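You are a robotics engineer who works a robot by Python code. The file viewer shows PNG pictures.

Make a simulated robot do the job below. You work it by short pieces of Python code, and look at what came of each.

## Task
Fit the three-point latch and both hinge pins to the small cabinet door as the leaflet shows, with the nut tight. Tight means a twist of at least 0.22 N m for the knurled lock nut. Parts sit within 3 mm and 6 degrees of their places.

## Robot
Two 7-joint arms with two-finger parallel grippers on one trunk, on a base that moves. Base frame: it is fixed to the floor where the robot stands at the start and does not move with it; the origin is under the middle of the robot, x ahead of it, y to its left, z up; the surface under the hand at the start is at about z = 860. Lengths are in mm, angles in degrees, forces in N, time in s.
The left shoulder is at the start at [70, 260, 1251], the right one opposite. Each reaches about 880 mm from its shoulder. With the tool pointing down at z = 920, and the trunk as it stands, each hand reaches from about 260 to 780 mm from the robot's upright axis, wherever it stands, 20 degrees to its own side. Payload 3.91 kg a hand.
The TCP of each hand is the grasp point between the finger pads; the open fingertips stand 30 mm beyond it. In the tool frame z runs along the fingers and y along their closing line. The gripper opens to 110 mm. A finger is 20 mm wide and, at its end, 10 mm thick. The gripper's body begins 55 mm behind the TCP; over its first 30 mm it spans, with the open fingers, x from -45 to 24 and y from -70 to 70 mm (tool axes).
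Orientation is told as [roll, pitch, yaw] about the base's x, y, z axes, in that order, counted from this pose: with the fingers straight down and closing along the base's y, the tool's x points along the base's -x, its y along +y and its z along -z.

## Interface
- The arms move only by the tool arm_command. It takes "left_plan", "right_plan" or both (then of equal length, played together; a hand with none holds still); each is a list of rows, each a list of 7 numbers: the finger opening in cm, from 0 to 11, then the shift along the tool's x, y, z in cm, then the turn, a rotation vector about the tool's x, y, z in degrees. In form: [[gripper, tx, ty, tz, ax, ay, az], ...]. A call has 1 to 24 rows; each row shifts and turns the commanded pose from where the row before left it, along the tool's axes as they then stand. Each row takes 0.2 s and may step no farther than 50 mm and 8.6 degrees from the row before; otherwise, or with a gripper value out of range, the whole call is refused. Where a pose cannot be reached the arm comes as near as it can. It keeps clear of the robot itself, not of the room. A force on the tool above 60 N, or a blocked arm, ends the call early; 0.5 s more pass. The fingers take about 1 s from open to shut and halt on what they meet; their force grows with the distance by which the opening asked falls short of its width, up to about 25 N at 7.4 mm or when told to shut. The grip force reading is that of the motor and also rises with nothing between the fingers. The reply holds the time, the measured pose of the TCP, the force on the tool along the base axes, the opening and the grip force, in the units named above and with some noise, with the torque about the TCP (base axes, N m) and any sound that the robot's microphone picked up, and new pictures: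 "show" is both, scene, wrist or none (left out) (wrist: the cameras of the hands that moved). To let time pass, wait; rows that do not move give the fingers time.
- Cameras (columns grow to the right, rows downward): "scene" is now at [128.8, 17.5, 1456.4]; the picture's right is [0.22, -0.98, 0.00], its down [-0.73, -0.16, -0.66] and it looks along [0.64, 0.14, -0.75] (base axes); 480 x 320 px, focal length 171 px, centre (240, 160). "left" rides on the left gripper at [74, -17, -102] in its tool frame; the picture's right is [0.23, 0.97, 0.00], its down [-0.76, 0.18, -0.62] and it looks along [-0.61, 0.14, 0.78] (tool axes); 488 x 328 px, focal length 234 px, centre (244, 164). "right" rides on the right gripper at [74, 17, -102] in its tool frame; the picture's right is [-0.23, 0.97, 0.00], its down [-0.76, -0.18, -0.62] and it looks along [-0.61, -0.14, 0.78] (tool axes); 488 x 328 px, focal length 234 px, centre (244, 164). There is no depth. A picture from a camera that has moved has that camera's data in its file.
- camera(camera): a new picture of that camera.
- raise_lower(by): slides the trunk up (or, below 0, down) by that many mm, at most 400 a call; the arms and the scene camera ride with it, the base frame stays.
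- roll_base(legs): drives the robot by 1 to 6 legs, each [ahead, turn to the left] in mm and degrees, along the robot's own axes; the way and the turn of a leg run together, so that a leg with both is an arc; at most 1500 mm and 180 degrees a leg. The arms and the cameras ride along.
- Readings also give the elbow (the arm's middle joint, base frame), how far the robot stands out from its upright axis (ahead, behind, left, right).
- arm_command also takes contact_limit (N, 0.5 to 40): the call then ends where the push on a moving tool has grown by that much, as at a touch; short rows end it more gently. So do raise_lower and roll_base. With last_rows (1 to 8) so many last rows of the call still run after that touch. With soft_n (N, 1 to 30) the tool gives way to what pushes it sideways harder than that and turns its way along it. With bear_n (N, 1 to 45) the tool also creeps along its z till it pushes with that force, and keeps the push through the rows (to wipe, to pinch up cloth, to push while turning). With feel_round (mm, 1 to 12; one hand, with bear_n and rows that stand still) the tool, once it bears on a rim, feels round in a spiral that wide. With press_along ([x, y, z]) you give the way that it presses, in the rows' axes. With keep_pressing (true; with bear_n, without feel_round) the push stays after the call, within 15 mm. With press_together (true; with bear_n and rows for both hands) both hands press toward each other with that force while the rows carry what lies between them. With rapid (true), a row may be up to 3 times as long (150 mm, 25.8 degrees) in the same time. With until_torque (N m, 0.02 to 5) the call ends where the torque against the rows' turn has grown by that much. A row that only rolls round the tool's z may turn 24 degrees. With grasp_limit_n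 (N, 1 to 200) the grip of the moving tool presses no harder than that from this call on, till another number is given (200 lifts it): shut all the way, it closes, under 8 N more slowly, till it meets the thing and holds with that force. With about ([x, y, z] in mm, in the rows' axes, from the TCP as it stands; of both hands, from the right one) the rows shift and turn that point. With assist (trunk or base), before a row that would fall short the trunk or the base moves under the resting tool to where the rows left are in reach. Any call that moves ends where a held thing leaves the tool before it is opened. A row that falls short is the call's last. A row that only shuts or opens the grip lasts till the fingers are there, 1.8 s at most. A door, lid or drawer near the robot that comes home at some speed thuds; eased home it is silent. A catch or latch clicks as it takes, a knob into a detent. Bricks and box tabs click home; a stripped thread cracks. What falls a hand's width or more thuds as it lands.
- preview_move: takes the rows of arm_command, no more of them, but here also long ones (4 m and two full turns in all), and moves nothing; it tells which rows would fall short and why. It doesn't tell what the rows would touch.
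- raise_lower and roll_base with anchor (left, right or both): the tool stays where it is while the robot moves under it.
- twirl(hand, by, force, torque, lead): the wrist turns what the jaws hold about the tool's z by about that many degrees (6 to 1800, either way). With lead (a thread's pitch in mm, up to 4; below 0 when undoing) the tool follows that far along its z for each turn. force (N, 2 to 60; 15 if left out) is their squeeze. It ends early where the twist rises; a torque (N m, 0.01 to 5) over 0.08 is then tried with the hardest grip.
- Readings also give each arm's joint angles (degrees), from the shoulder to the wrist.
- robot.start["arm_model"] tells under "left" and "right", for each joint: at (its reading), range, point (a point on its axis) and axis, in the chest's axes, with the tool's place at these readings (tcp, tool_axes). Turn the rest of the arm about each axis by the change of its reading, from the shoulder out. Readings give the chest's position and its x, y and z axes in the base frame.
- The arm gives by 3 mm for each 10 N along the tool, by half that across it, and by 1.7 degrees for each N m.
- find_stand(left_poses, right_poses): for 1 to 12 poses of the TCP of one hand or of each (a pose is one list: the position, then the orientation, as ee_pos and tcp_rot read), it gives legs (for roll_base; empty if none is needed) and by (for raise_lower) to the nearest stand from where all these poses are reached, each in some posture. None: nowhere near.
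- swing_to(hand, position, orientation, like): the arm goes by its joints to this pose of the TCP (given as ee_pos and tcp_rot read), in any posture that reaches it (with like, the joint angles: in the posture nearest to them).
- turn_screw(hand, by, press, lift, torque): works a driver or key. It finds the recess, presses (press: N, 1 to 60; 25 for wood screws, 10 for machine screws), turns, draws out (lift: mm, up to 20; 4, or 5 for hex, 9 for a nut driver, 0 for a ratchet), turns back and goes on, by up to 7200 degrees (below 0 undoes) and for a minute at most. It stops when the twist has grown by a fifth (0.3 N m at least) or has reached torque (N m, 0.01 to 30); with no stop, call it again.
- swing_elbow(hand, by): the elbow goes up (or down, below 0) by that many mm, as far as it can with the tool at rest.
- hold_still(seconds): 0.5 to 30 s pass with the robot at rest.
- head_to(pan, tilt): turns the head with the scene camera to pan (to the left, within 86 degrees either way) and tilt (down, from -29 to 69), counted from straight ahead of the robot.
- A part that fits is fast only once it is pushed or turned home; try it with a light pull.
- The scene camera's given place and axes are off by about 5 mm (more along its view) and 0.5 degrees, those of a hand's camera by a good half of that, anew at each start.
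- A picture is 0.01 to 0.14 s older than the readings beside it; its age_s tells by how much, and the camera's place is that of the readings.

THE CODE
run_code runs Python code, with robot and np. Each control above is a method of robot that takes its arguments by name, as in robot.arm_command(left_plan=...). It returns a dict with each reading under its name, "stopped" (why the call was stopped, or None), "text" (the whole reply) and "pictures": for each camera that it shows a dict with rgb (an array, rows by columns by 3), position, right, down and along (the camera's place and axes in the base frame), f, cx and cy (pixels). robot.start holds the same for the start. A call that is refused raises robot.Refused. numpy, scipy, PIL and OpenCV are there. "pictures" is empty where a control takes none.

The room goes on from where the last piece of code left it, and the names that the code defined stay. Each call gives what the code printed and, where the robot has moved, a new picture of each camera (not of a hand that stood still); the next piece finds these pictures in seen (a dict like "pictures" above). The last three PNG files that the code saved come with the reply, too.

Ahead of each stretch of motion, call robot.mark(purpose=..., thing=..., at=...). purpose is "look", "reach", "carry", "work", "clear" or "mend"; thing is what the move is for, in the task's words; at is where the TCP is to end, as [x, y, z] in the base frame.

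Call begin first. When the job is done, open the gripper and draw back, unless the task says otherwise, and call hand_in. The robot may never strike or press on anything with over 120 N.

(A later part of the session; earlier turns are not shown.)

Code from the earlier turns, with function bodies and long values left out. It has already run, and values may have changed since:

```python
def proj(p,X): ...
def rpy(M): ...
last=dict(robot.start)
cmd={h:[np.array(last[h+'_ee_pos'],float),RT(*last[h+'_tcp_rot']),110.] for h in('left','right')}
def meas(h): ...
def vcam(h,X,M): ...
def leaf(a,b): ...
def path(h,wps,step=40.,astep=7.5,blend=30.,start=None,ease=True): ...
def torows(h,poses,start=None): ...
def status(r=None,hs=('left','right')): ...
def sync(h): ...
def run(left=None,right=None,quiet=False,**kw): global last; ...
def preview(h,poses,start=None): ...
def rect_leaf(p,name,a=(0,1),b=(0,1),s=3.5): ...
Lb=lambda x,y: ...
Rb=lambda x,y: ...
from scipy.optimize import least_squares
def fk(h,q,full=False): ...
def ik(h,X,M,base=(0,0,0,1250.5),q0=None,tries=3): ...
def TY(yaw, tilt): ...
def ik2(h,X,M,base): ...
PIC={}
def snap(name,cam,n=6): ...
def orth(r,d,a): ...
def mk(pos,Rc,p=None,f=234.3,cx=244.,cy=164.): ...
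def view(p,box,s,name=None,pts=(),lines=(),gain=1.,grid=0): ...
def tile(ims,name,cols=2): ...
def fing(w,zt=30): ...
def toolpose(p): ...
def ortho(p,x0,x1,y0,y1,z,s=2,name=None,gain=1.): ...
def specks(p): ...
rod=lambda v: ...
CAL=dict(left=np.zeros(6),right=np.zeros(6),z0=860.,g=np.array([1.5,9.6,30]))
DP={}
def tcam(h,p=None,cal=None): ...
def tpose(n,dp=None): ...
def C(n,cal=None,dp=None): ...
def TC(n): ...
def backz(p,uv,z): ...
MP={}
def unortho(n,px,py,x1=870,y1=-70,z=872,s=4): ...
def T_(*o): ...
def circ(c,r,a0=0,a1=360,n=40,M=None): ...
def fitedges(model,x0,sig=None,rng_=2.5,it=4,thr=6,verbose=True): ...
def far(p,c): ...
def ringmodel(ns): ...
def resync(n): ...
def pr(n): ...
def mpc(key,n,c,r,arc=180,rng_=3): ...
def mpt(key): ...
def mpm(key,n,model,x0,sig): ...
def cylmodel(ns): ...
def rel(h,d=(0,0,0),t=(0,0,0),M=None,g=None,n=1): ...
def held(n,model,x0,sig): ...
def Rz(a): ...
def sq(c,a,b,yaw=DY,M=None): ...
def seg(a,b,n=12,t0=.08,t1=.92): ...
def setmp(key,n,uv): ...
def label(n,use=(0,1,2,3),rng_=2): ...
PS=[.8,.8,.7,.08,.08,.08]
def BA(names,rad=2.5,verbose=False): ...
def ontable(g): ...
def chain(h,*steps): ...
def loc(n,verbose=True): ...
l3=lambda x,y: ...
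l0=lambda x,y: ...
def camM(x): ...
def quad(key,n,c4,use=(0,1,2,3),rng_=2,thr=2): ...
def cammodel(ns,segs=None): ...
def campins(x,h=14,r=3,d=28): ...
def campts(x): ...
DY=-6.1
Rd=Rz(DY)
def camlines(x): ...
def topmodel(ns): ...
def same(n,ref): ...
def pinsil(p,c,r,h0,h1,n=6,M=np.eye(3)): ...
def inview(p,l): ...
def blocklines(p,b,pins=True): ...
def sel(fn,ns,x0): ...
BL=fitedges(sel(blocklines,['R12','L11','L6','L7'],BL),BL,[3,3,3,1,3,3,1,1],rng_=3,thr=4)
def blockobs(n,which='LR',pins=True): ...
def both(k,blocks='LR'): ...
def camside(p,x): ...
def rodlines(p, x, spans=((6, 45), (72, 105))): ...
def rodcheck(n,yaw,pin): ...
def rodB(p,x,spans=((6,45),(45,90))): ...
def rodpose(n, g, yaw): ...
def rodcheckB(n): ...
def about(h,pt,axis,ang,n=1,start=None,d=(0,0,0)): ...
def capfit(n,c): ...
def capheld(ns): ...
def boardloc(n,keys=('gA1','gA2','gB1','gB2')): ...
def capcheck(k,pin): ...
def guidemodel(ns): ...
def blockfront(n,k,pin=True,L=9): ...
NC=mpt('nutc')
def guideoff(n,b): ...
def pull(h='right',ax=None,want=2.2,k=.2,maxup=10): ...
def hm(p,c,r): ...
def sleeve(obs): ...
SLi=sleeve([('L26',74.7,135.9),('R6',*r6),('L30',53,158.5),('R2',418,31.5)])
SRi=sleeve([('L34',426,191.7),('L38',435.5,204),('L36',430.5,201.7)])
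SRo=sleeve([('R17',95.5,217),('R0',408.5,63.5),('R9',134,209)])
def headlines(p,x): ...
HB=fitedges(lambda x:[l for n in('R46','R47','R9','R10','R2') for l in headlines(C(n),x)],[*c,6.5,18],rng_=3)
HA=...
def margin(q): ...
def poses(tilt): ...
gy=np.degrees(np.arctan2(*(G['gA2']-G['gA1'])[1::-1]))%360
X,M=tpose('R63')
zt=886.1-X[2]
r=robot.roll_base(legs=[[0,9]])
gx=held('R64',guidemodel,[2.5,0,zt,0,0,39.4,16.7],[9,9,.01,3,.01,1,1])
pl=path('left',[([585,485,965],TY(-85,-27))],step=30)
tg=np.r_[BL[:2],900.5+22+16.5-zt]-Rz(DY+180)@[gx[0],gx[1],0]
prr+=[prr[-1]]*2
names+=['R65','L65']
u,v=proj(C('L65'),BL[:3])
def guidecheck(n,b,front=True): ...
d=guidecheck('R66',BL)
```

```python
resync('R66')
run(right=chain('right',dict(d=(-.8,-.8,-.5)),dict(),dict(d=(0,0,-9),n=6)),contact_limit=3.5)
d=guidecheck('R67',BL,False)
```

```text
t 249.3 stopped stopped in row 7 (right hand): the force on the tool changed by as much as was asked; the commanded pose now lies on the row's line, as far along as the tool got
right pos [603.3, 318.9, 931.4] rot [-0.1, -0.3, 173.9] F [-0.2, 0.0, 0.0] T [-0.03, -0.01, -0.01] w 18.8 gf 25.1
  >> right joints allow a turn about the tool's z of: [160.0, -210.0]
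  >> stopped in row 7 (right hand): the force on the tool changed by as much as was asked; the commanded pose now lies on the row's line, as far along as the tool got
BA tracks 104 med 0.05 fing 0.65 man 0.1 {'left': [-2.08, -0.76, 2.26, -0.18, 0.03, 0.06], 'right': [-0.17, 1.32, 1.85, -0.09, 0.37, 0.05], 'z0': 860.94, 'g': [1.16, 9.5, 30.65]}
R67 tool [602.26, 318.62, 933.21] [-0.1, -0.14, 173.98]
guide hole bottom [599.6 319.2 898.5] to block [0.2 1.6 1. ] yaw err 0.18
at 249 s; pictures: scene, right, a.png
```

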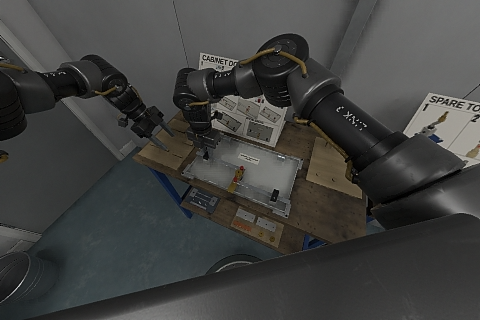

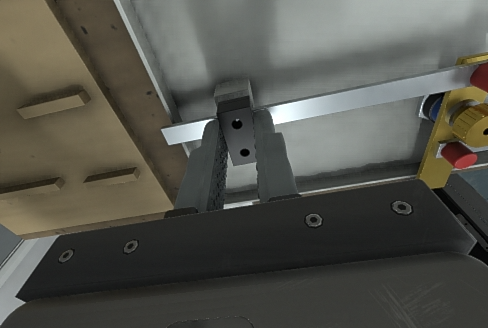

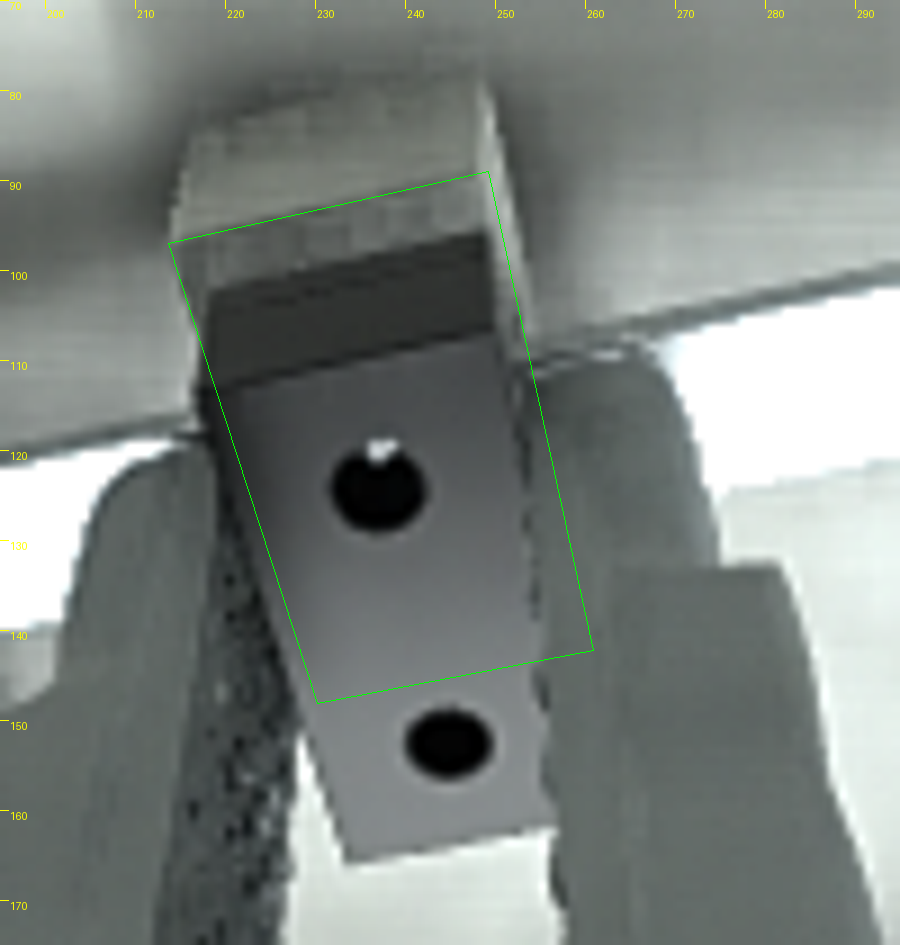

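```python
resync('R67')
run(right=chain('right',dict(d=(.1,1.3,.3)),dict(),dict(d=(0,0,-6),n=4)),contact_limit=4)
d=guidecheck('R68',BL,False)
```

```text
t 251.0 stopped stopped in row 6 (right hand): the force on the tool changed by as much as was asked; the commanded pose now lies on the row's line, as far along as the tool got
right pos [603.4, 319.2, 931.4] rot [-0.1, -0.2, 173.9] F [-0.1, 0.0, 0.7] T [0.06, 0.0, -0.02] w 18.8 gf 24.6
  >> right joints allow a turn about the tool's z of: [160.0, -210.0]
  >> stopped in row 6 (right hand): the force on the tool changed by as much as was asked; the commanded pose now lies on the row's line, as far along as the tool got
BA tracks 104 med 0.05 fing 0.65 man 0.1 {'left': [-2.07, -0.76, 2.26, -0.18, 0.03, 0.06], 'right': [-0.15, 1.32, 1.86, -0.09, 0.37, 0.05], 'z0': 860.94, 'g': [1.16, 9.5, 30.66]}
R68 tool [602.39, 318.89, 933.24] [-0.13, -0.13, 174.0]
guide hole bottom [599.7 319.4 898.5] to block [0.1 1.4 0.9] yaw err 0.16
at 251 s; pictures: scene, a.png
```

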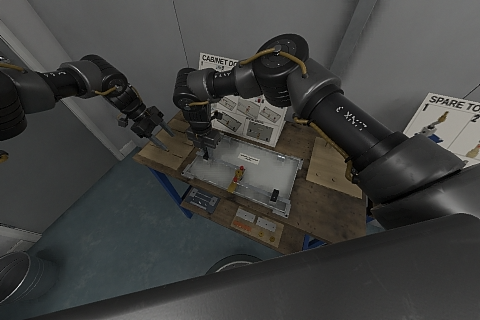

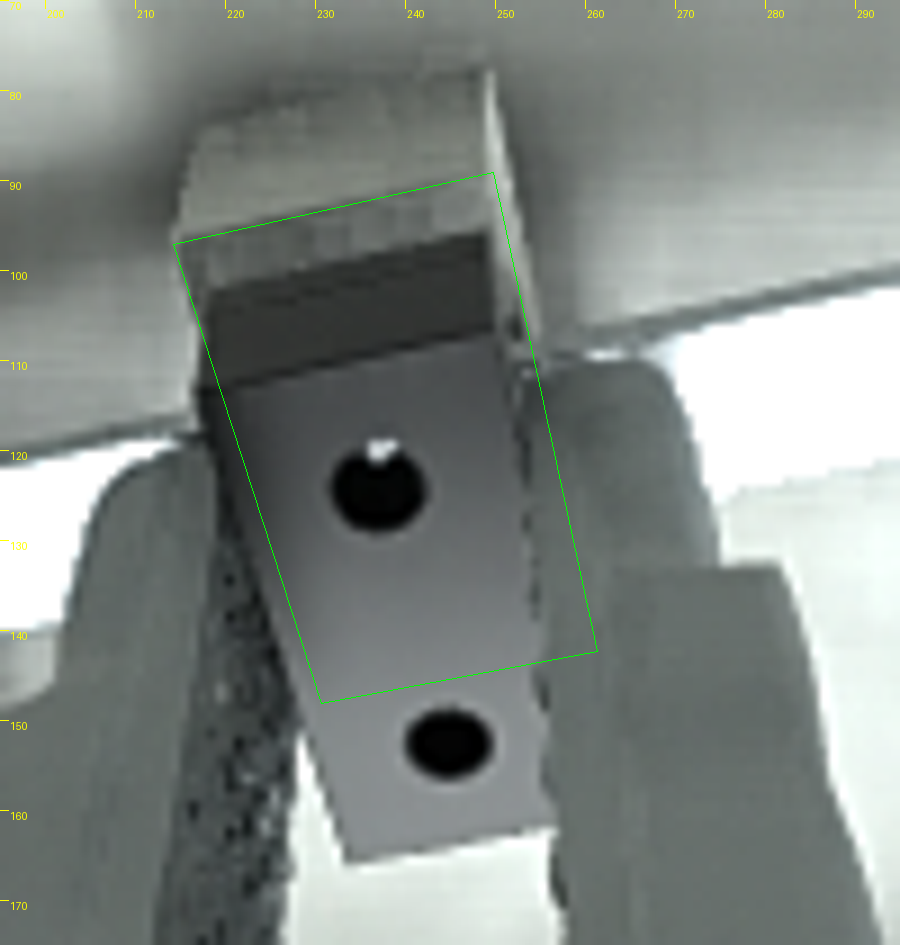

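```python
resync('R68')
run(right=chain('right',dict(d=(.1,1.5,0)),dict(),dict(d=(0,0,-5.5),n=4)),contact_limit=4)
d=guidecheck('R69',BL,False)
```

```text
t 252.7 stopped None
right pos [603.3, 320.2, 924.7] rot [-0.2, -0.3, 173.9] F [-0.3, 1.6, 0.9] T [0.02, 0.01, 0.0] w 18.8 gf 24.4
  >> right joints allow a turn about the tool's z of: [160.0, -210.0]
BA tracks 103 med 0.05 fing 0.65 man 0.1 {'left': [-2.05, -0.76, 2.23, -0.18, 0.03, 0.06], 'right': [-0.14, 1.32, 1.85, -0.09, 0.38, 0.05], 'z0': 860.97, 'g': [1.17, 9.5, 30.66]}
R69 tool [602.66, 320.28, 926.29] [-0.2, -0.17, 173.92]
guide hole bottom [600.  320.9 891.6] to block [-0.2 -0.1  7.9] yaw err 0.23
at 253 s; pictures: scene, right, a.png
```

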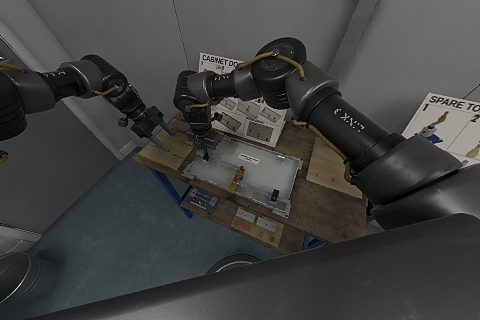

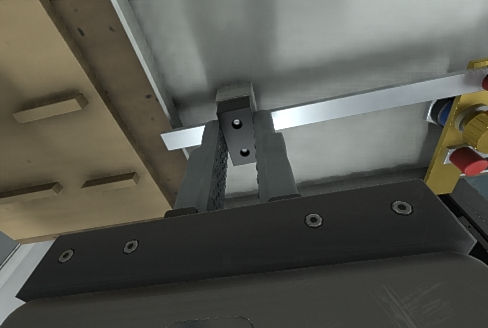

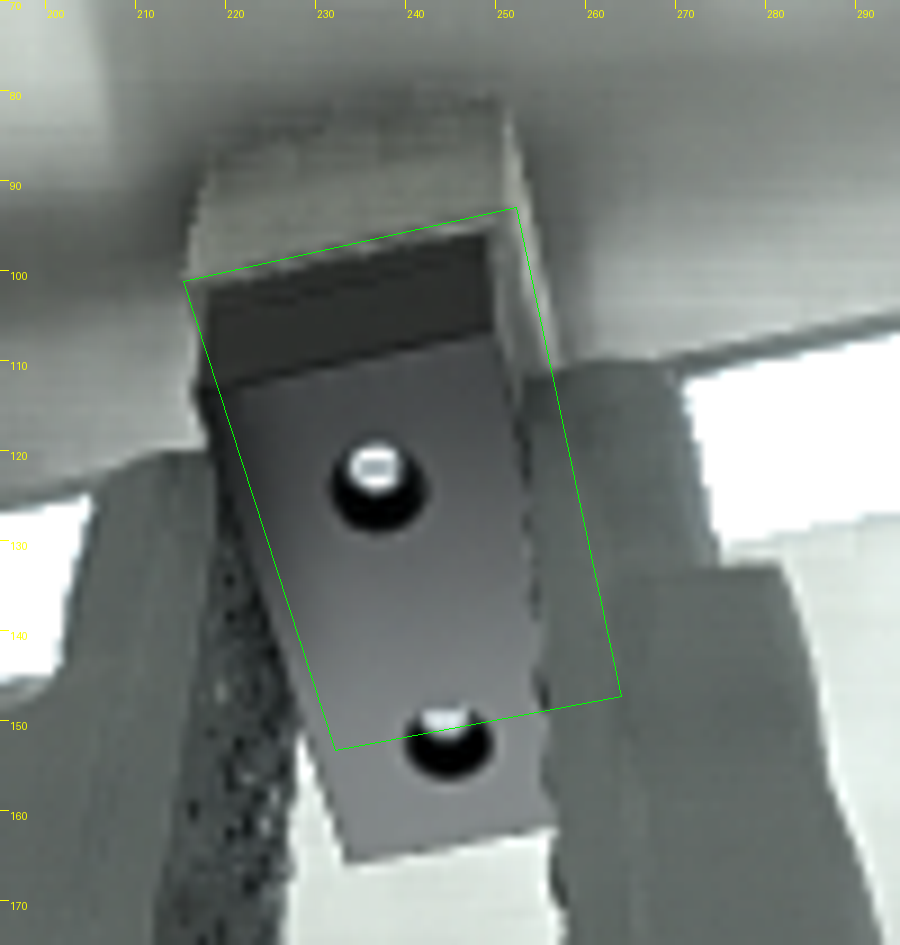

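```python
resync('R69')
robot.mark(purpose='work',thing='second guide',at=[602.7,320.4,925.3])
r=run(right=chain('right',dict(d=(0,0.1,-.5)),dict(n=7)),bear_n=18)
if r.get('heard'): pull(k=.24)
d=guidecheck('R70',BL,False)
```

```text
t 254.5 stopped None
right pos [603.0, 320.7, 923.4] rot [-0.3, -0.1, 173.8] F [-2.5, 0.0, 17.4] T [-0.05, 0.0, -0.07] w 18.8 gf 25.1
  >> left_mean force: [0.09, -0.28, -0.24]
  >> right_mean force: [-1.91, 0.3, 17.26]
  >> right joints allow a turn about the tool's z of: [160.0, -210.0]
  >> heard: snap
back 4.7 F [-2.5, 0.25, 8.95] [603.0, 320.7, 923.4] None None
back 8.7 F [-3.41, 1.09, -2.12] [603.0, 320.7, 923.4] None None
BA tracks 103 med 0.05 fing 0.66 man 0.1 {'left': [-2.05, -0.76, 2.24, -0.18, 0.03, 0.06], 'right': [-0.16, 1.31, 1.88, -0.09, 0.38, 0.05], 'z0': 860.96, 'g': [1.17, 9.5, 30.67]}
R70 tool [602.33, 320.45, 925.2] [-0.22, -0.11, 173.94]
guide hole bottom [599.7 321.1 890.5] to block [ 0.1 -0.3  9. ] yaw err 0.22
at 257 s; pictures: scene, a.png
```

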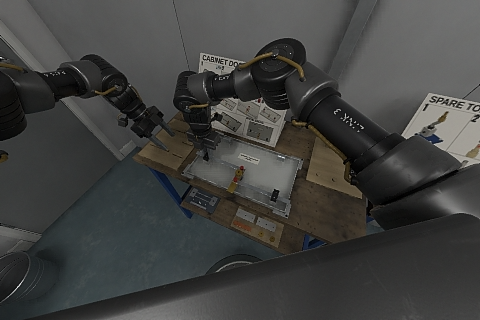

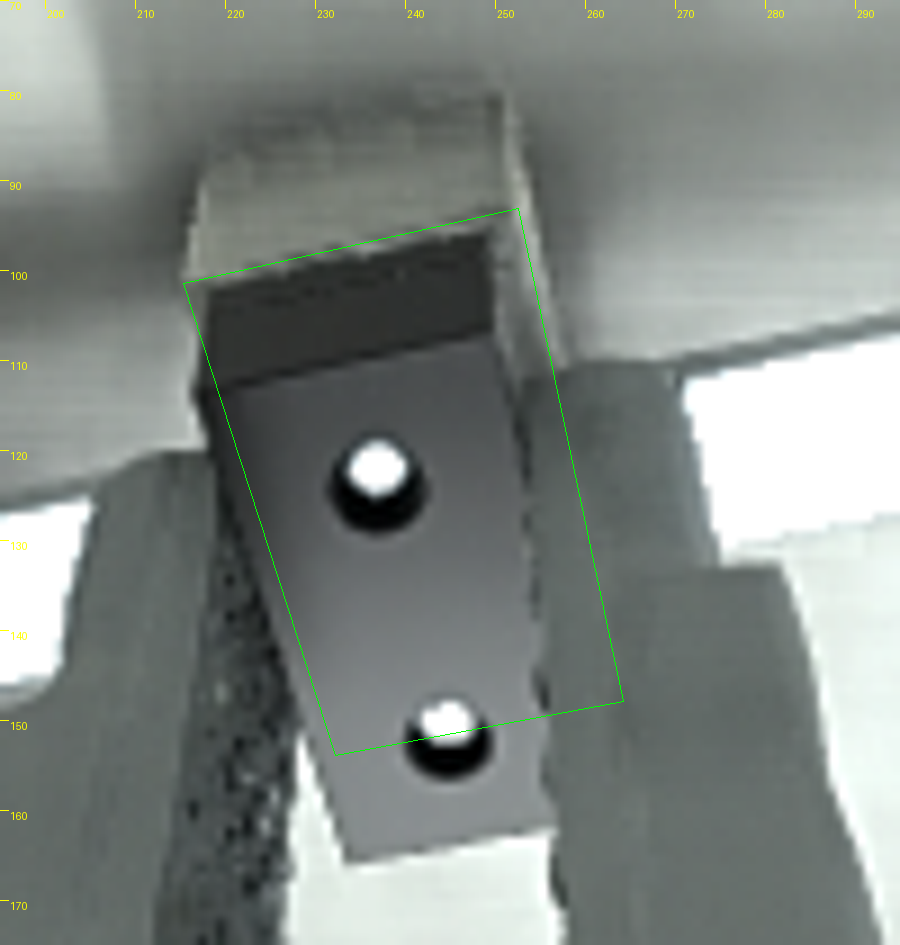

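```python
resync('R70')
AL=65.;a_t=np.array([-np.sin(np.radians(AL)),0,np.cos(np.radians(AL))])
HB=fitedges(lambda x:[l for n in('R46','R47','R9','R10','R2') for l in headlines(C(n),x)],HB,rng_=2)
hb=fitedges(lambda x:[(C(n),circ([x[0],x[1],899.3],x[2],far(C(n),x)+105,far(C(n),x)+255,16)) for n in('R46','R47')],[HB[0],HB[1],3.6],rng_=2)
Mp=TY(180,AL)
def pickpose(hh,Mp): return hh[:3]-[0,0,3.4]-Mp[:,2]*24.5
gp=pickpose(HB,Mp)
st=[cmd['right'][0],cmd['right'][1],30]
prr=path('right',[(cmd['right'][0]+[0,0,50],None),(gp-Mp[:,2]*45+[0,25,30],Mp,28),(gp-Mp[:,2]*24,None)],step=38,blend=25,start=st);prr+=[prr[-1]]*2
print(len(prr),gp);preview('right',prr[:-2]+[(gp,Mp,28),(gp+[0,0,45],Mp,0)])
```

```text
fit [829.59, -155.28, 923.56, 7.01, 15.66] n 216 / 220 med px 0.2
fit [829.52, -155.08, 3.78] n 32 / 32 med px 0.11
19 [ 807.4 -155.3  930.5]
right hand would fall short: row 12, 13, 14, 15 (row 12: joint 3, 5 at its end (1 is at the shoulder); short by 12.0 mm and 2.0 degrees; another posture of the arm reaches the last pose; with assist the robot looks for a place from which the rows are in reach)
at 257 s; pictures: scene
```

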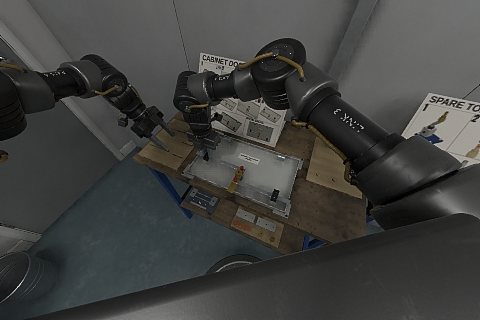

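```python
import inspect
AL=65;Mp=TY(180,AL);gp=pickpose(HB,Mp);print(gp,HB,HA)
p0,M0,_=cmd['right']
st=[p0,M0,30.]
def tryp(wps,**k):
    P=path('right',wps,start=st,**k);print(len(P))
    if len(P)>24: 
        idx=np.unique(np.round(np.linspace(0,len(P)-1,24)).astype(int));P=[P[i] for i in idx]
    preview('right',P,st)
up=p0+[0,0,55]
tryp([(up,None,30),((735,-60,1010),TY(178,35),30),(gp-45*Mp[:,2]+[0,0,8],Mp,28),(gp-24*Mp[:,2],Mp,28)],step=45)
print(last.keys())
print(last['right_joint angles'] if 'right_joint angles' in last else None)
```

```text
[ 807.4 -155.3  930.5] [ 829.6 -155.3  923.6    7.    15.7] [ 822.  -235.2  924.1    7.    15.6]
17
right hand would fall short: row 14, 15 (row 14: joint 3, 5 at its end (1 is at the shoulder); short by 8.0 mm and 3.0 degrees; another posture of the arm reaches the last pose; with assist the robot looks for a place from which the rows are in reach)
dict_keys(['stopped', 'text', 't', 'left_ee_pos', 'left_tcp_rot', 'left_wrist_force', 'left_torque', 'left_grip_width', 'left_grasp_force', 'left_joint angles', 'left_elbow', 'right_ee_pos', 'right_tcp_rot', 'right_wrist_force', 'right_torque', 'right_grip_width', 'right_grasp_force', 'right_joint angles', 'right_elbow', 'trunk travel left (down, up)', 'robot x, y, heading', 'stands out', 'chest position', 'chest axes', 'head pan, tilt', 'pictures', 'arm_model', "left joints allow a turn about the tool's z of", "right joints allow a turn about the tool's z of", 'left_mean force', 'right_mean force', 'stopped in row 7 (right hand)', 'stopped in row 6 (left hand)', 'stopped in row 5 (right hand)', 'fingers rolled', 'strokes', 'stopped in row 5 (left hand)', 'heard', 'stopped in row 6 (right hand)'])
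[95.0, -10.7, -116.9, 63.0, -66.7, 16.7, 21.5]
at 257 s; pictures: scene
```

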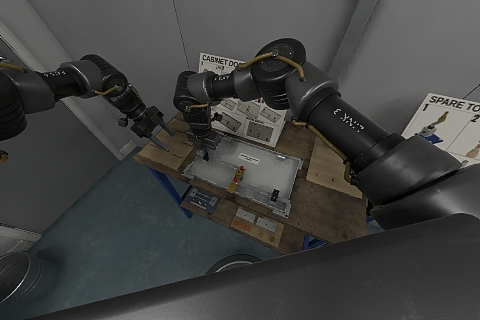

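```python
print(last['chest position'],last['chest axes'],last['right_elbow'],last['trunk travel left (down, up)'],last['stands out'],last['robot x, y, heading'])
base=(124,21,29.3,1250)
for nm,X,M in [('pickB',gp,Mp),('preB',gp-45*Mp[:,2],Mp),('upB',gp+[0,0,50],Mp),('pickA',pickpose(HA,Mp),Mp),('preA',pickpose(HA,Mp)-45*Mp[:,2],Mp)]:
    print(nm,ik2('right',X,M,base))
```

```text
[123.4, 22.2, 1247.4] [[0.872, 0.4894, -0.0001], [-0.4894, 0.872, -0.0005], [-0.0002, 0.0005, 1.0]] [584.9, 93.4, 1263.2] [-758.0, 182.0] [724.0, 284.0, 437.0, 326.0] [124.2, 21.1, 29.3]
pickB (np.float64(1.9859063133994812e-07), array([  80.1,   59.9, -146.7,  117.6,   73.3,  -73.2, -110.4]))
preB (np.float64(1.7432859293524214e-07), array([  95.5,   58.2, -139.1,  128.5,  -50.6,  -88.3,   -0.4]))
upB (np.float64(4.524866593279168), array([ 102.9,   45.1, -147. ,  124.4,  -82.9,  -79.4,   41.5]))
pickA (np.float64(4.980856296034458e-07), array([  53.8,   79.1, -111.4,  119.1,   52.8,  -59.5, -107.6]))
preA (np.float64(1.4881994296929533e-07), array([  56.5,   76.9, -123.1,  128.2,   80.9,  -60.3, -130.4]))
at 257 s; pictures: none, as the robot has not moved
```

```python
L=[]
for n in PIC:
    try:
        p=C(n);uv=proj(p,HB[:3]);d=np.dot(HB[:3]-p['position'],p['along'])
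        uv=np.ravel(uv)
        if d>0 and 0<uv[0]<p['rgb'].shape[1] and 0<uv[1]<p['rgb'].shape[0]: L.append((n,np.round(uv),round(d)))
    except Exception as e: pass
print(L)
```

```text
[('R3', array([298., 233.]), 275), ('L0', array([ 13., 139.]), 434), ('R0', array([313., 158.]), 479), ('L1', array([45., 55.]), 379), ('R2', array([146.,  76.]), 375), ('S0', array([306., 132.]), 827), ('S2', array([306., 129.]), 747), ('R4', array([312., 308.]), 217), ('R5', array([313., 315.]), 210), ('R9', array([230.,  39.]), 129), ('L11', array([326., 235.]), 615), ('R10', array([227.,  72.]), 84), ('R11', array([225.,  79.]), 77), ('L12', array([325., 235.]), 616), ('L13', array([326., 234.]), 616), ('L14', array([326., 234.]), 616), ('L15', array([326., 234.]), 616), ('L16', array([326., 234.]), 616), ('L17', array([326., 234.]), 616), ('L19', array([326., 234.]), 616), ('L20', array([326., 234.]), 615), ('L21', array([326., 234.]), 615), ('L22', array([326., 234.]), 615), ('L23', array([326., 234.]), 615), ('S26', array([306., 129.]), 746), ('S30', array([306., 129.]), 746), ('L34', array([443., 321.]), 326), ('L35', array([441., 319.]), 329), ('L36', array([444., 326.]), 323), ('L37', array([440., 319.]), 330), ('L38', array([440., 319.]), 330), ('L40', array([325., 234.]), 617), ('L42', array([325., 234.]), 617), ('L43', array([325., 234.]), 617), ('L44', array([325., 234.]), 617), ('L45', array([325., 234.]), 617), ('R46', array([ 66., 136.]), 115), ('R47', array([ 41., 148.]), 100), ('L48', array([325., 234.]), 617), ('L49', array([325., 234.]), 617), ('L50', array([325., 234.]), 617), ('L51', array([325., 234.]), 617), ('L52', array([325., 234.]), 617), ('L53', array([325., 234.]), 617), ('L64', array([298., 236.]), 719), ('L65', array([261., 240.]), 759)]
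at 257 s; pictures: none, as the robot has not moved
```

```python
ims=[view(C(n),(0,0,488,328),1.6,pts=[HB[:3],HA[:3]],gain=1.4) for n in ('R0','R3','R2','R9')]
tile(ims,'a.png')
```

```text
at 257 s; pictures: a.png
```

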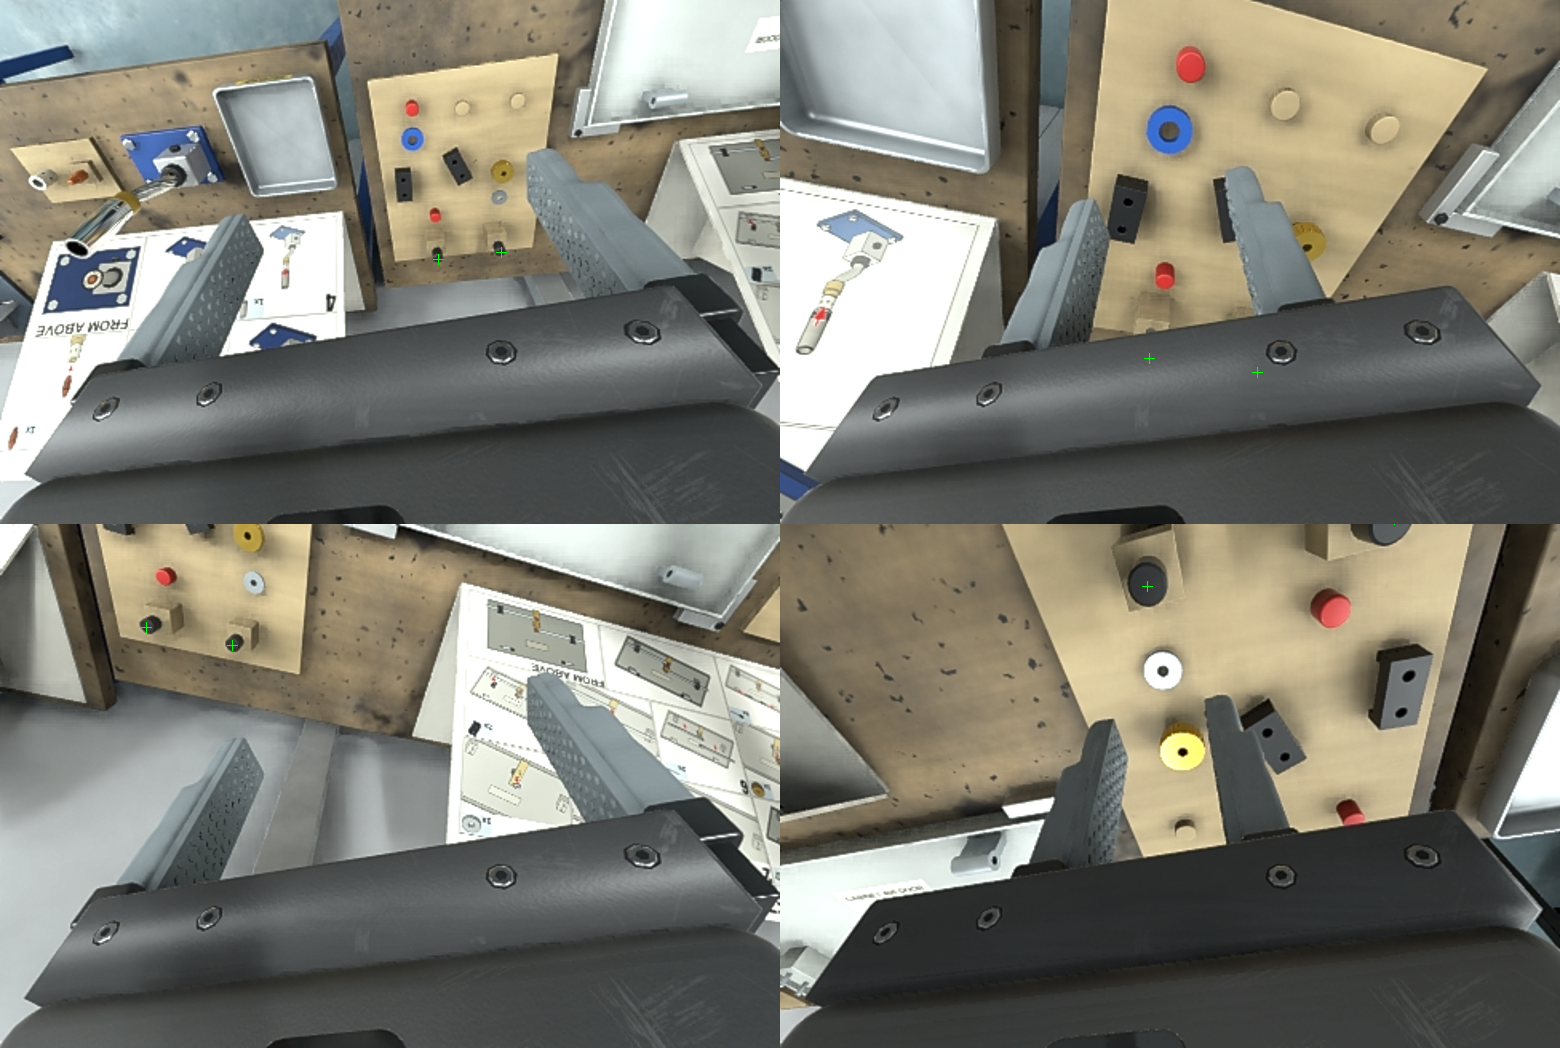

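```python
def pv(poses,start): 
    r=robot.preview_move(right_plan=torows('right',poses,start));return r['text']
ML=TY(DY+90,-25);MR=TY(DY+270,-25)
for yaw in (150,165,195,210):
    M=TY(yaw,AL);g_=pickpose(HB,M)
    poses=[(up,M0,30),(np.array([735,-60,1010.]),TY((174+yaw)/2,35),30),(g_-45*M[:,2]+[0,0,8],M,28),(g_,M,28),(g_+[0,0,50],M,28)]
    print(yaw,pv(poses,st))
```

```text
150 right hand would fall short: row 3, 4, 5 (row 3: joint 3, 5 at its end (1 is at the shoulder); short by 51.0 mm and 18.0 degrees; another posture of the arm reaches the last pose; with assist the robot looks for a place from which the rows are in reach)
165 right hand would fall short: row 3, 4, 5 (row 3: joint 3, 5 at its end (1 is at the shoulder); short by 55.0 mm and 17.0 degrees; another posture of the arm reaches the last pose; with assist the robot looks for a place from which the rows are in reach)
195 every row is in reach
210 every row is in reach
at 257 s; pictures: scene
```

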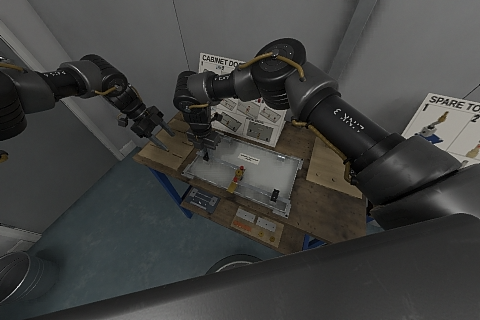

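```python
GD=2.6
def pickpose(hh,Mp): return hh[:3]-[0,0,GD]-Mp[:,2]*24.5
uL=Rd@np.array([0,1.,0]);uR=-uL
def inspose(S,u,M,gap): return S-u*(15.7-GD+gap)-M[:,2]*24.5
for yb,ya in ((198,198),(198,210),(205,220)):
    MB=TY(yb,AL);gB=pickpose(HB,MB);MA=TY(ya,AL);gA=pickpose(HA,MA)
    poses=[(up,M0,30),(np.array([735,-60,1010.]),TY((174+yb)/2,35),30),(gB-45*MB[:,2]+[0,0,8],MB,28),(gB,MB,28),(gB+[0,0,55],MB,28),
       (np.array([740,-20,1020.]),TY(150,20),28),(np.array([700,130,990.]),TY(100,-15),28),(inspose(SLi,uL,ML,48)+[0,0,25],ML,28),(inspose(SLi,uL,ML,48),ML,28),(inspose(SLi,uL,ML,0),ML,28),(inspose(SLi,uL,ML,0)-60*ML[:,2],ML,28),
       (np.array([700,100,1000.]),TY(110,-10),28),(np.array([720,-100,1020.]),TY(165,30),28),(gA-45*MA[:,2]+[0,0,8],MA,28),(gA,MA,28),(gA+[0,0,55],MA,28),
       (np.array([740,-80,1020.]),TY(235,20),28),(inspose(SRi,uR,MR,48)+[0,0,65],MR,28),(inspose(SRi,uR,MR,48),MR,28),(inspose(SRi,uR,MR,0),MR,28),(inspose(SRi,uR,MR,0)-80*MR[:,2],MR,28)]
    print(yb,ya,pv(poses,st))
print(inspose(SLi,uL,ML,48),inspose(SRi,uR,MR,48))
```

```text
Traceback (most recent call last):
  File "code109", line 8, in <module>
    (np.array([740,-20,1020.]),TY(150,20),28),(np.array([700,130,990.]),TY(100,-15),28),(inspose(SLi,uL,ML,48)+[0,0,25],ML,28),(inspose(SLi,uL,ML,48),ML,28),(inspose(SLi,uL,ML,0),ML,28),(inspose(SLi,uL,ML,0)-60*ML[:,2],ML,28),
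                                                                                         ~~~~~~~^^^^^^^^^^^^^^
  File "code109", line 4, in inspose
    def inspose(S,u,M,gap): return S-u*(15.7-GD+gap)-M[:,2]*24.5
                                   ~^~~~~~~~~~~~~~~~
ValueError: operands could not be broadcast together with shapes (4,) (3,)
at 257 s; pictures: none, as the robot has not moved
```

```python
print(SLi,SRi,SRo)
def inspose(S,u,M,gap): return np.array(S[:3])-u*(15.7-GD+gap)-M[:,2]*24.5
for yb,ya in ((198,198),(198,210),(205,220)):
    MB=TY(yb,AL);gB=pickpose(HB,MB);MA=TY(ya,AL);gA=pickpose(HA,MA)
    poses=[(up,M0,30),(np.array([735,-60,1010.]),TY((174+yb)/2,35),30),(gB-45*MB[:,2]+[0,0,8],MB,28),(gB,MB,28),(gB+[0,0,55],MB,28),
       (np.array([740,-20,1020.]),TY(150,20),28),(np.array([700,130,990.]),TY(100,-15),28),(inspose(SLi,uL,ML,48)+[0,0,25],ML,28),(inspose(SLi,uL,ML,48),ML,28),(inspose(SLi,uL,ML,0),ML,28),(inspose(SLi,uL,ML,0)-60*ML[:,2],ML,28),
       (np.array([700,100,1000.]),TY(110,-10),28),(np.array([720,-100,1020.]),TY(165,30),28),(gA-45*MA[:,2]+[0,0,8],MA,28),(gA,MA,28),(gA+[0,0,55],MA,28),
       (np.array([740,-80,1020.]),TY(235,20),28),(inspose(SRi,uR,MR,48)+[0,0,65],MR,28),(inspose(SRi,uR,MR,48),MR,28),(inspose(SRi,uR,MR,0),MR,28),(inspose(SRi,uR,MR,0)-80*MR[:,2],MR,28)]
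    print(yb,ya,pv(poses,st))
print(inspose(SLi,uL,ML,48),inspose(SRi,uR,MR,48))
```

```text
[718.  267.9 887.1   3.2] [694.9  48.7 886.6   3.2] [691.1  19.3 886.9   3.1]
198 198 every row is in reach
198 210 every row is in reach
205 220 every row is in reach
[710.4 196.8 909.3] [702.5 119.7 908.8]
at 257 s; pictures: scene
```

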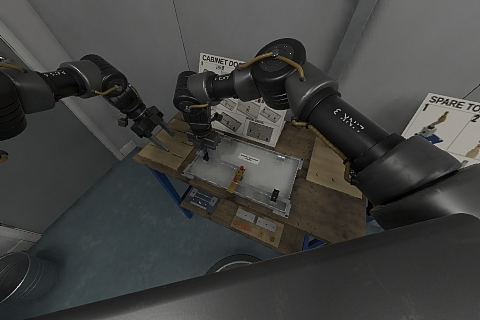

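```python
MB=TY(198,AL);gB=pickpose(HB,MB)
robot.mark(purpose='clear',thing='second rod guide',at=[float(v) for v in up])
r=run(right=rel('right',g=30),quiet=True)
print(r['right_grip_width'],r['right_wrist_force'],r.get('heard'))
pre=gB-24*MB[:,2]
robot.mark(purpose='reach',thing='first hinge pin',at=[float(v) for v in gB])
P=path('right',[(up,None,30),((735,-60,1010),TY(186,35),30),(gB-55*MB[:,2]+[0,0,6],MB,30),(pre,MB,30)],step=45)
P+= [P[-1]]*2
print(len(P),pv(P,None))
r=run(right=P)
snap('R71','right');p=C('R71')
view(p,(0,0,488,328),2.5,'a.png',pts=[HB[:3],HA[:3]],gain=1.2)
```

```text
29.9 [-0.4, 0.4, -0.3] None
19 every row is in reach
t 262.2 stopped None
right pos [789.4, -167.4, 942.7] rot [1.1, 64.8, -161.1] F [-1.2, 0.1, 0.3] T [0.02, 0.01, 0.0] w 29.9 gf 0.1
  >> left_mean force: [0.0, 0.02, 0.24]
  >> right_mean force: [0.49, 0.08, 0.04]
  >> right joints allow a turn about the tool's z of: [280.0, -60.0]
at 262 s; pictures: scene, right, a.png
```

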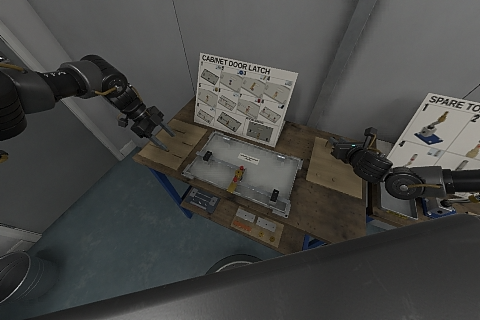

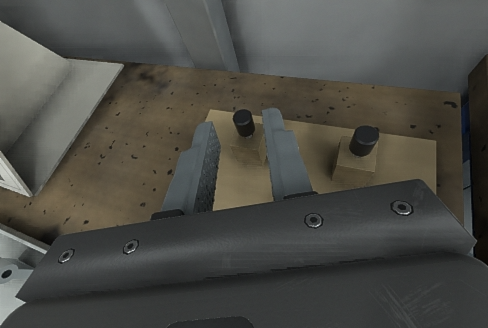

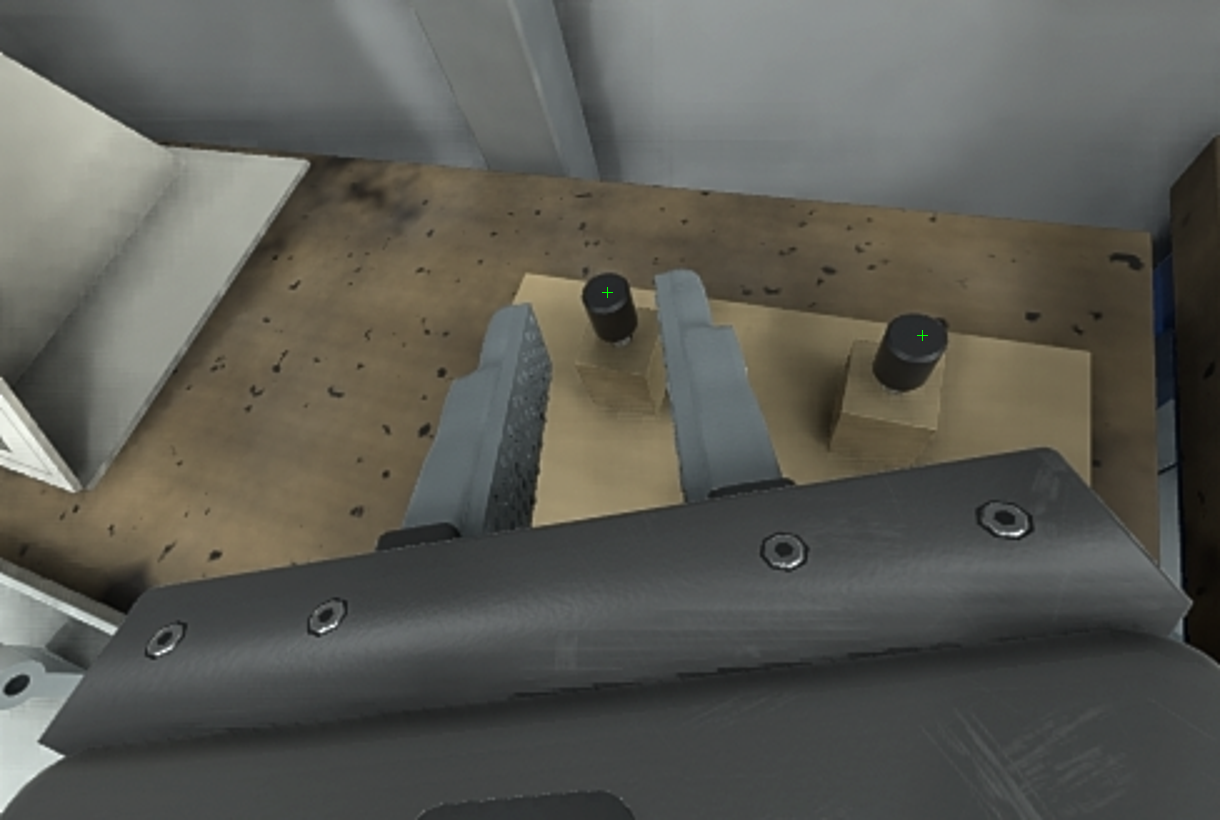

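```python
print(names); print(cmd['right'][0]); pr('R71')
```

```text
['L0', 'R0', 'L1', 'L2', 'R2', 'L3', 'R3', 'R4', 'R5', 'R6', 'R7', 'R8', 'R9', 'L4', 'L5', 'L6', 'L7', 'L8', 'L9', 'L10', 'L11', 'R10', 'R11', 'R12', 'R13', 'R17', 'R18', 'R19', 'R23', 'R24', 'L24', 'L25', 'L26', 'L31', 'L32', 'L33', 'L34', 'L28', 'L29', 'L30', 'R39', 'R41', 'R46', 'R47', 'R53', 'R54', 'R55', 'R56', 'R57', 'R58', 'R59', 'R60', 'R61', 'R62', 'R63', 'R64', 'R65', 'L65', 'R66', 'R67', 'R68', 'R69', 'R70']
[ 787.8 -168.9  941.5]
R71 tool [788.21, -166.69, 944.15] [1.36, 64.79, -160.87]
at 262 s; pictures: none, as the robot has not moved
```

```python
import time;t0=time.time()
names.append('R71');BA(names,3.0);print(time.time()-t0);pr('R71');print(DP['R71'].round(2))
p=C('R71')
for nm,H in (('B',HB),('A',HA)):
    x=fitedges(lambda x:headlines(p,x),H,[3,3,.01,.2,.3])
    x=fitedges(lambda x:headlines(p,x),H,[3,3,3,.01,.01])
xb=fitedges(lambda x:[l for n in('R9','R10','R11','R46','R47','R71') for l in headlines(C(n),x)],HB,[3,3,3,.3,.5])
tile([view(p,(215,95,285,175),9,lines=[l[1] for l in headlines(p,xb)],gain=1.6),view(p,(325,110,395,190),9,lines=[l[1] for l in headlines(p,HA)],gain=1.6)],'a.png')
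```

```text
BA tracks 110 med 0.05 fing 0.66 man 0.1 {'left': [-2.05, -0.77, 2.11, -0.18, 0.04, 0.06], 'right': [-0.13, 1.32, 1.75, -0.09, 0.38, 0.05], 'z0': 861.09, 'g': [1.18, 9.5, 30.56]}
20.93262481689453
R71 tool [787.95, -167.62, 944.5] [1.34, 64.81, -160.91]
[-0.3 -0.9  0.4  0.  -0.  -0. ]
fit [830.01, -155.2, 923.56, 6.9, 15.76] n 44 / 44 med px 0.09
fit [830.91, -154.74, 922.19, 7.01, 15.66] n 44 / 44 med px 0.1
fit [821.92, -235.05, 924.08, 6.93, 15.72] n 44 / 44 med px 0.12
fit [822.18, -235.15, 923.63, 6.96, 15.61] n 44 / 44 med px 0.13
fit [829.64, -155.28, 923.73, 7.02, 15.65] n 261 / 264 med px 0.19
at 262 s; pictures: a.png
```

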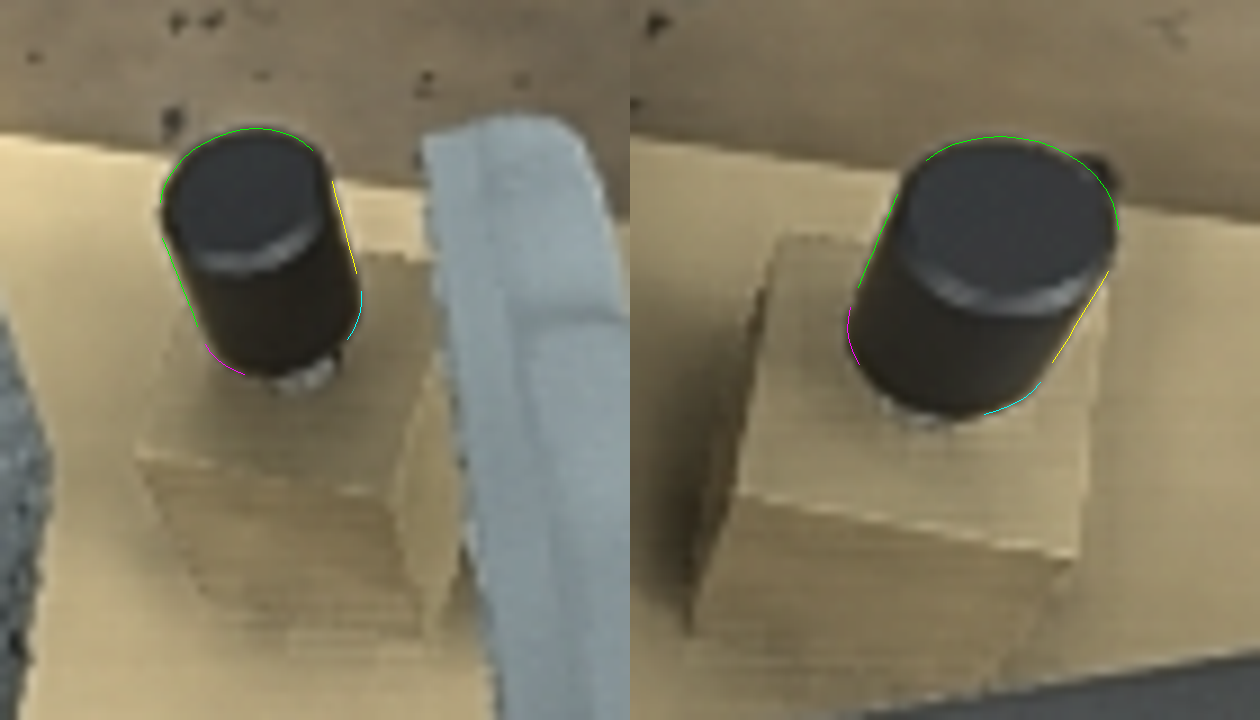

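```python
HB=xb.copy();gB=pickpose(HB,MB);resync('R71')
P=path('right',[(gB,MB,24)],step=14);P+=[P[-1]]
r=run(right=P)
def smap():
    pts=[]
    for n in names:
        if len(PIC[n].get('sp',[]))==0: continue
        G,t=backz(C(n),PIC[n]['sp'],CAL['z0']);pts+=[(n,g,tt) for g,tt in zip(G,t) if ontable(g) and tt>0]
    tr=[]
    for n,g,tt in pts:
        ds=[np.linalg.norm(np.mean([x[1] for x in t],0)-g) if all(x[0]!=n for x in t) else 99 for t in tr]
        if ds and min(ds)<2: tr[int(np.argmin(ds))].append((n,g,tt))
        else: tr.append([(n,g,tt)])
    return np.array([np.average([x[1] for x in t],0,[1/x[2]**2 for x in t]) for t in tr if len(t)>1])
SM=smap()
def sloc(n,extra=None,rad=(5,2.5,1.5)):
    PIC[n]['sp']=sp=specks(PIC[n])
    o=[(T_(*[y for y in v if y[0]!=n and y[0] in names])[0],x[1:]) for v in MP.values() for x in v if x[0]==n and len(v)>2]
    for rd in rad:
        X=[a for a,b in o];uv=[b for a,b in o]
        if len(sp):
            G,t=backz(C(n),sp,CAL['z0'])
            for g,u,tt in zip(G,sp,t):
                d=np.linalg.norm(SM-g,axis=1)
                if tt>0 and d.min()<rd: X.append(SM[d.argmin()]);uv.append(u)
        X=np.array(X);uv=np.array(uv)
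        f=lambda d:np.r_[(proj(C(n,None,{n:d}),X)-uv).ravel()/.15,d/PS]
        s=least_squares(f,DP.get(n,np.zeros(6)),loss='cauchy' if rd<5 else 'soft_l1',f_scale=2);DP[n]=s.x
    print('sloc',n,len(X),s.x.round(2).tolist(),'med',(np.median(abs(s.fun[:-6]))*.15).round(2));pr(n)
snap('R72','right');sloc('R72');print(gB,rpy(MB))
p=C('R72');X,M=tpose('R72');print('head top in tool',M.T@(HB[:3]-X),'want',MB.T@(HB[:3]-gB))
view(p,(195,90,305,190),8,'a.png',lines=[l[1] for l in headlines(p,HB)],gain=1.6)
```

```text
t 263.4 stopped None
right pos [811.3, -163.9, 929.6] rot [-0.3, 65.1, -162.2] F [-0.2, 0.2, 0.0] T [0.01, 0.03, -0.01] w 24.8 gf 0.0
  >> right joints allow a turn about the tool's z of: [270.0, -70.0]
sloc R72 38 [0.72, -0.05, -0.25, -0.01, -0.02, -0.03] med 0.06
R72 tool [809.84, -164.39, 930.45] [-0.2, 65.15, -162.0]
[ 808.5 -162.1  931.5] [   0.   65. -162.]
head top in tool [ 3.  -2.5 22.5] want [ 2.4  0.  23.4]
at 263 s; pictures: scene, right, a.png
```

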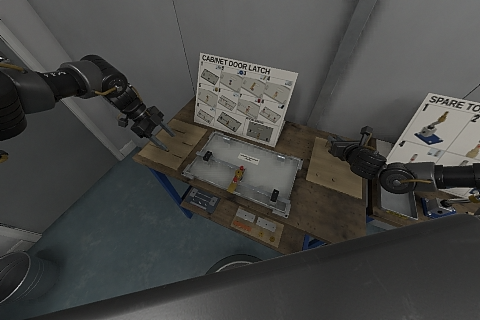

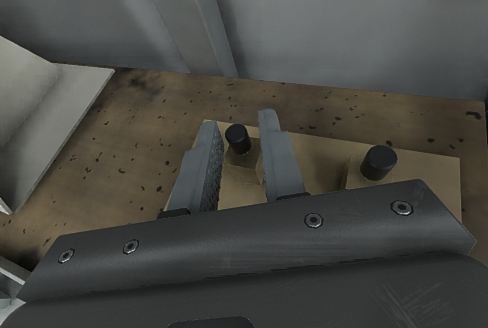

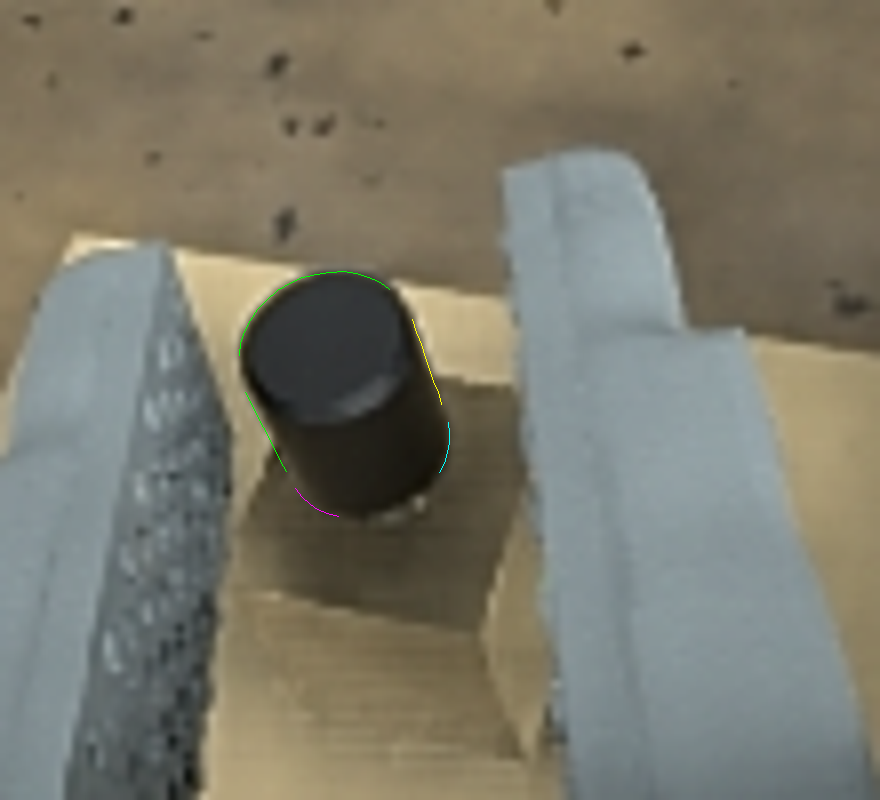

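```python
d=(gB-X)*.85
r=run(right=chain('right',dict(d=d),dict(n=1),dict(g=0),dict(n=2)))
snap('R73','right');sloc('R73')
p=C('R73');X,M=tpose('R73');print('head top in tool',M.T@(HB[:3]-X),'want',MB.T@(HB[:3]-gB))
view(p,(195,90,305,190),8,'a.png',lines=[l[1] for l in headlines(p,HB)],gain=1.6)
```

```text
t 265.1 stopped None
right pos [809.5, -160.8, 930.5] rot [-0.2, 65.1, -162.1] F [0.5, 0.3, 0.3] T [0.06, 0.03, 0.0] w 12.7 gf 24.8
  >> left_mean force: [-0.29, -0.01, -0.05]
  >> right_mean force: [-0.34, -0.02, -0.21]
  >> right joints allow a turn about the tool's z of: [270.0, -70.0]
sloc R73 39 [-1.68, 0.08, -0.55, 0.01, 0.06, 0.02] med 0.05
R73 tool [808.75, -162.05, 931.59] [-0.14, 65.14, -162.0]
head top in tool [ 2.1  0.1 23.2] want [ 2.4  0.  23.4]
at 265 s; pictures: scene, right, a.png
```

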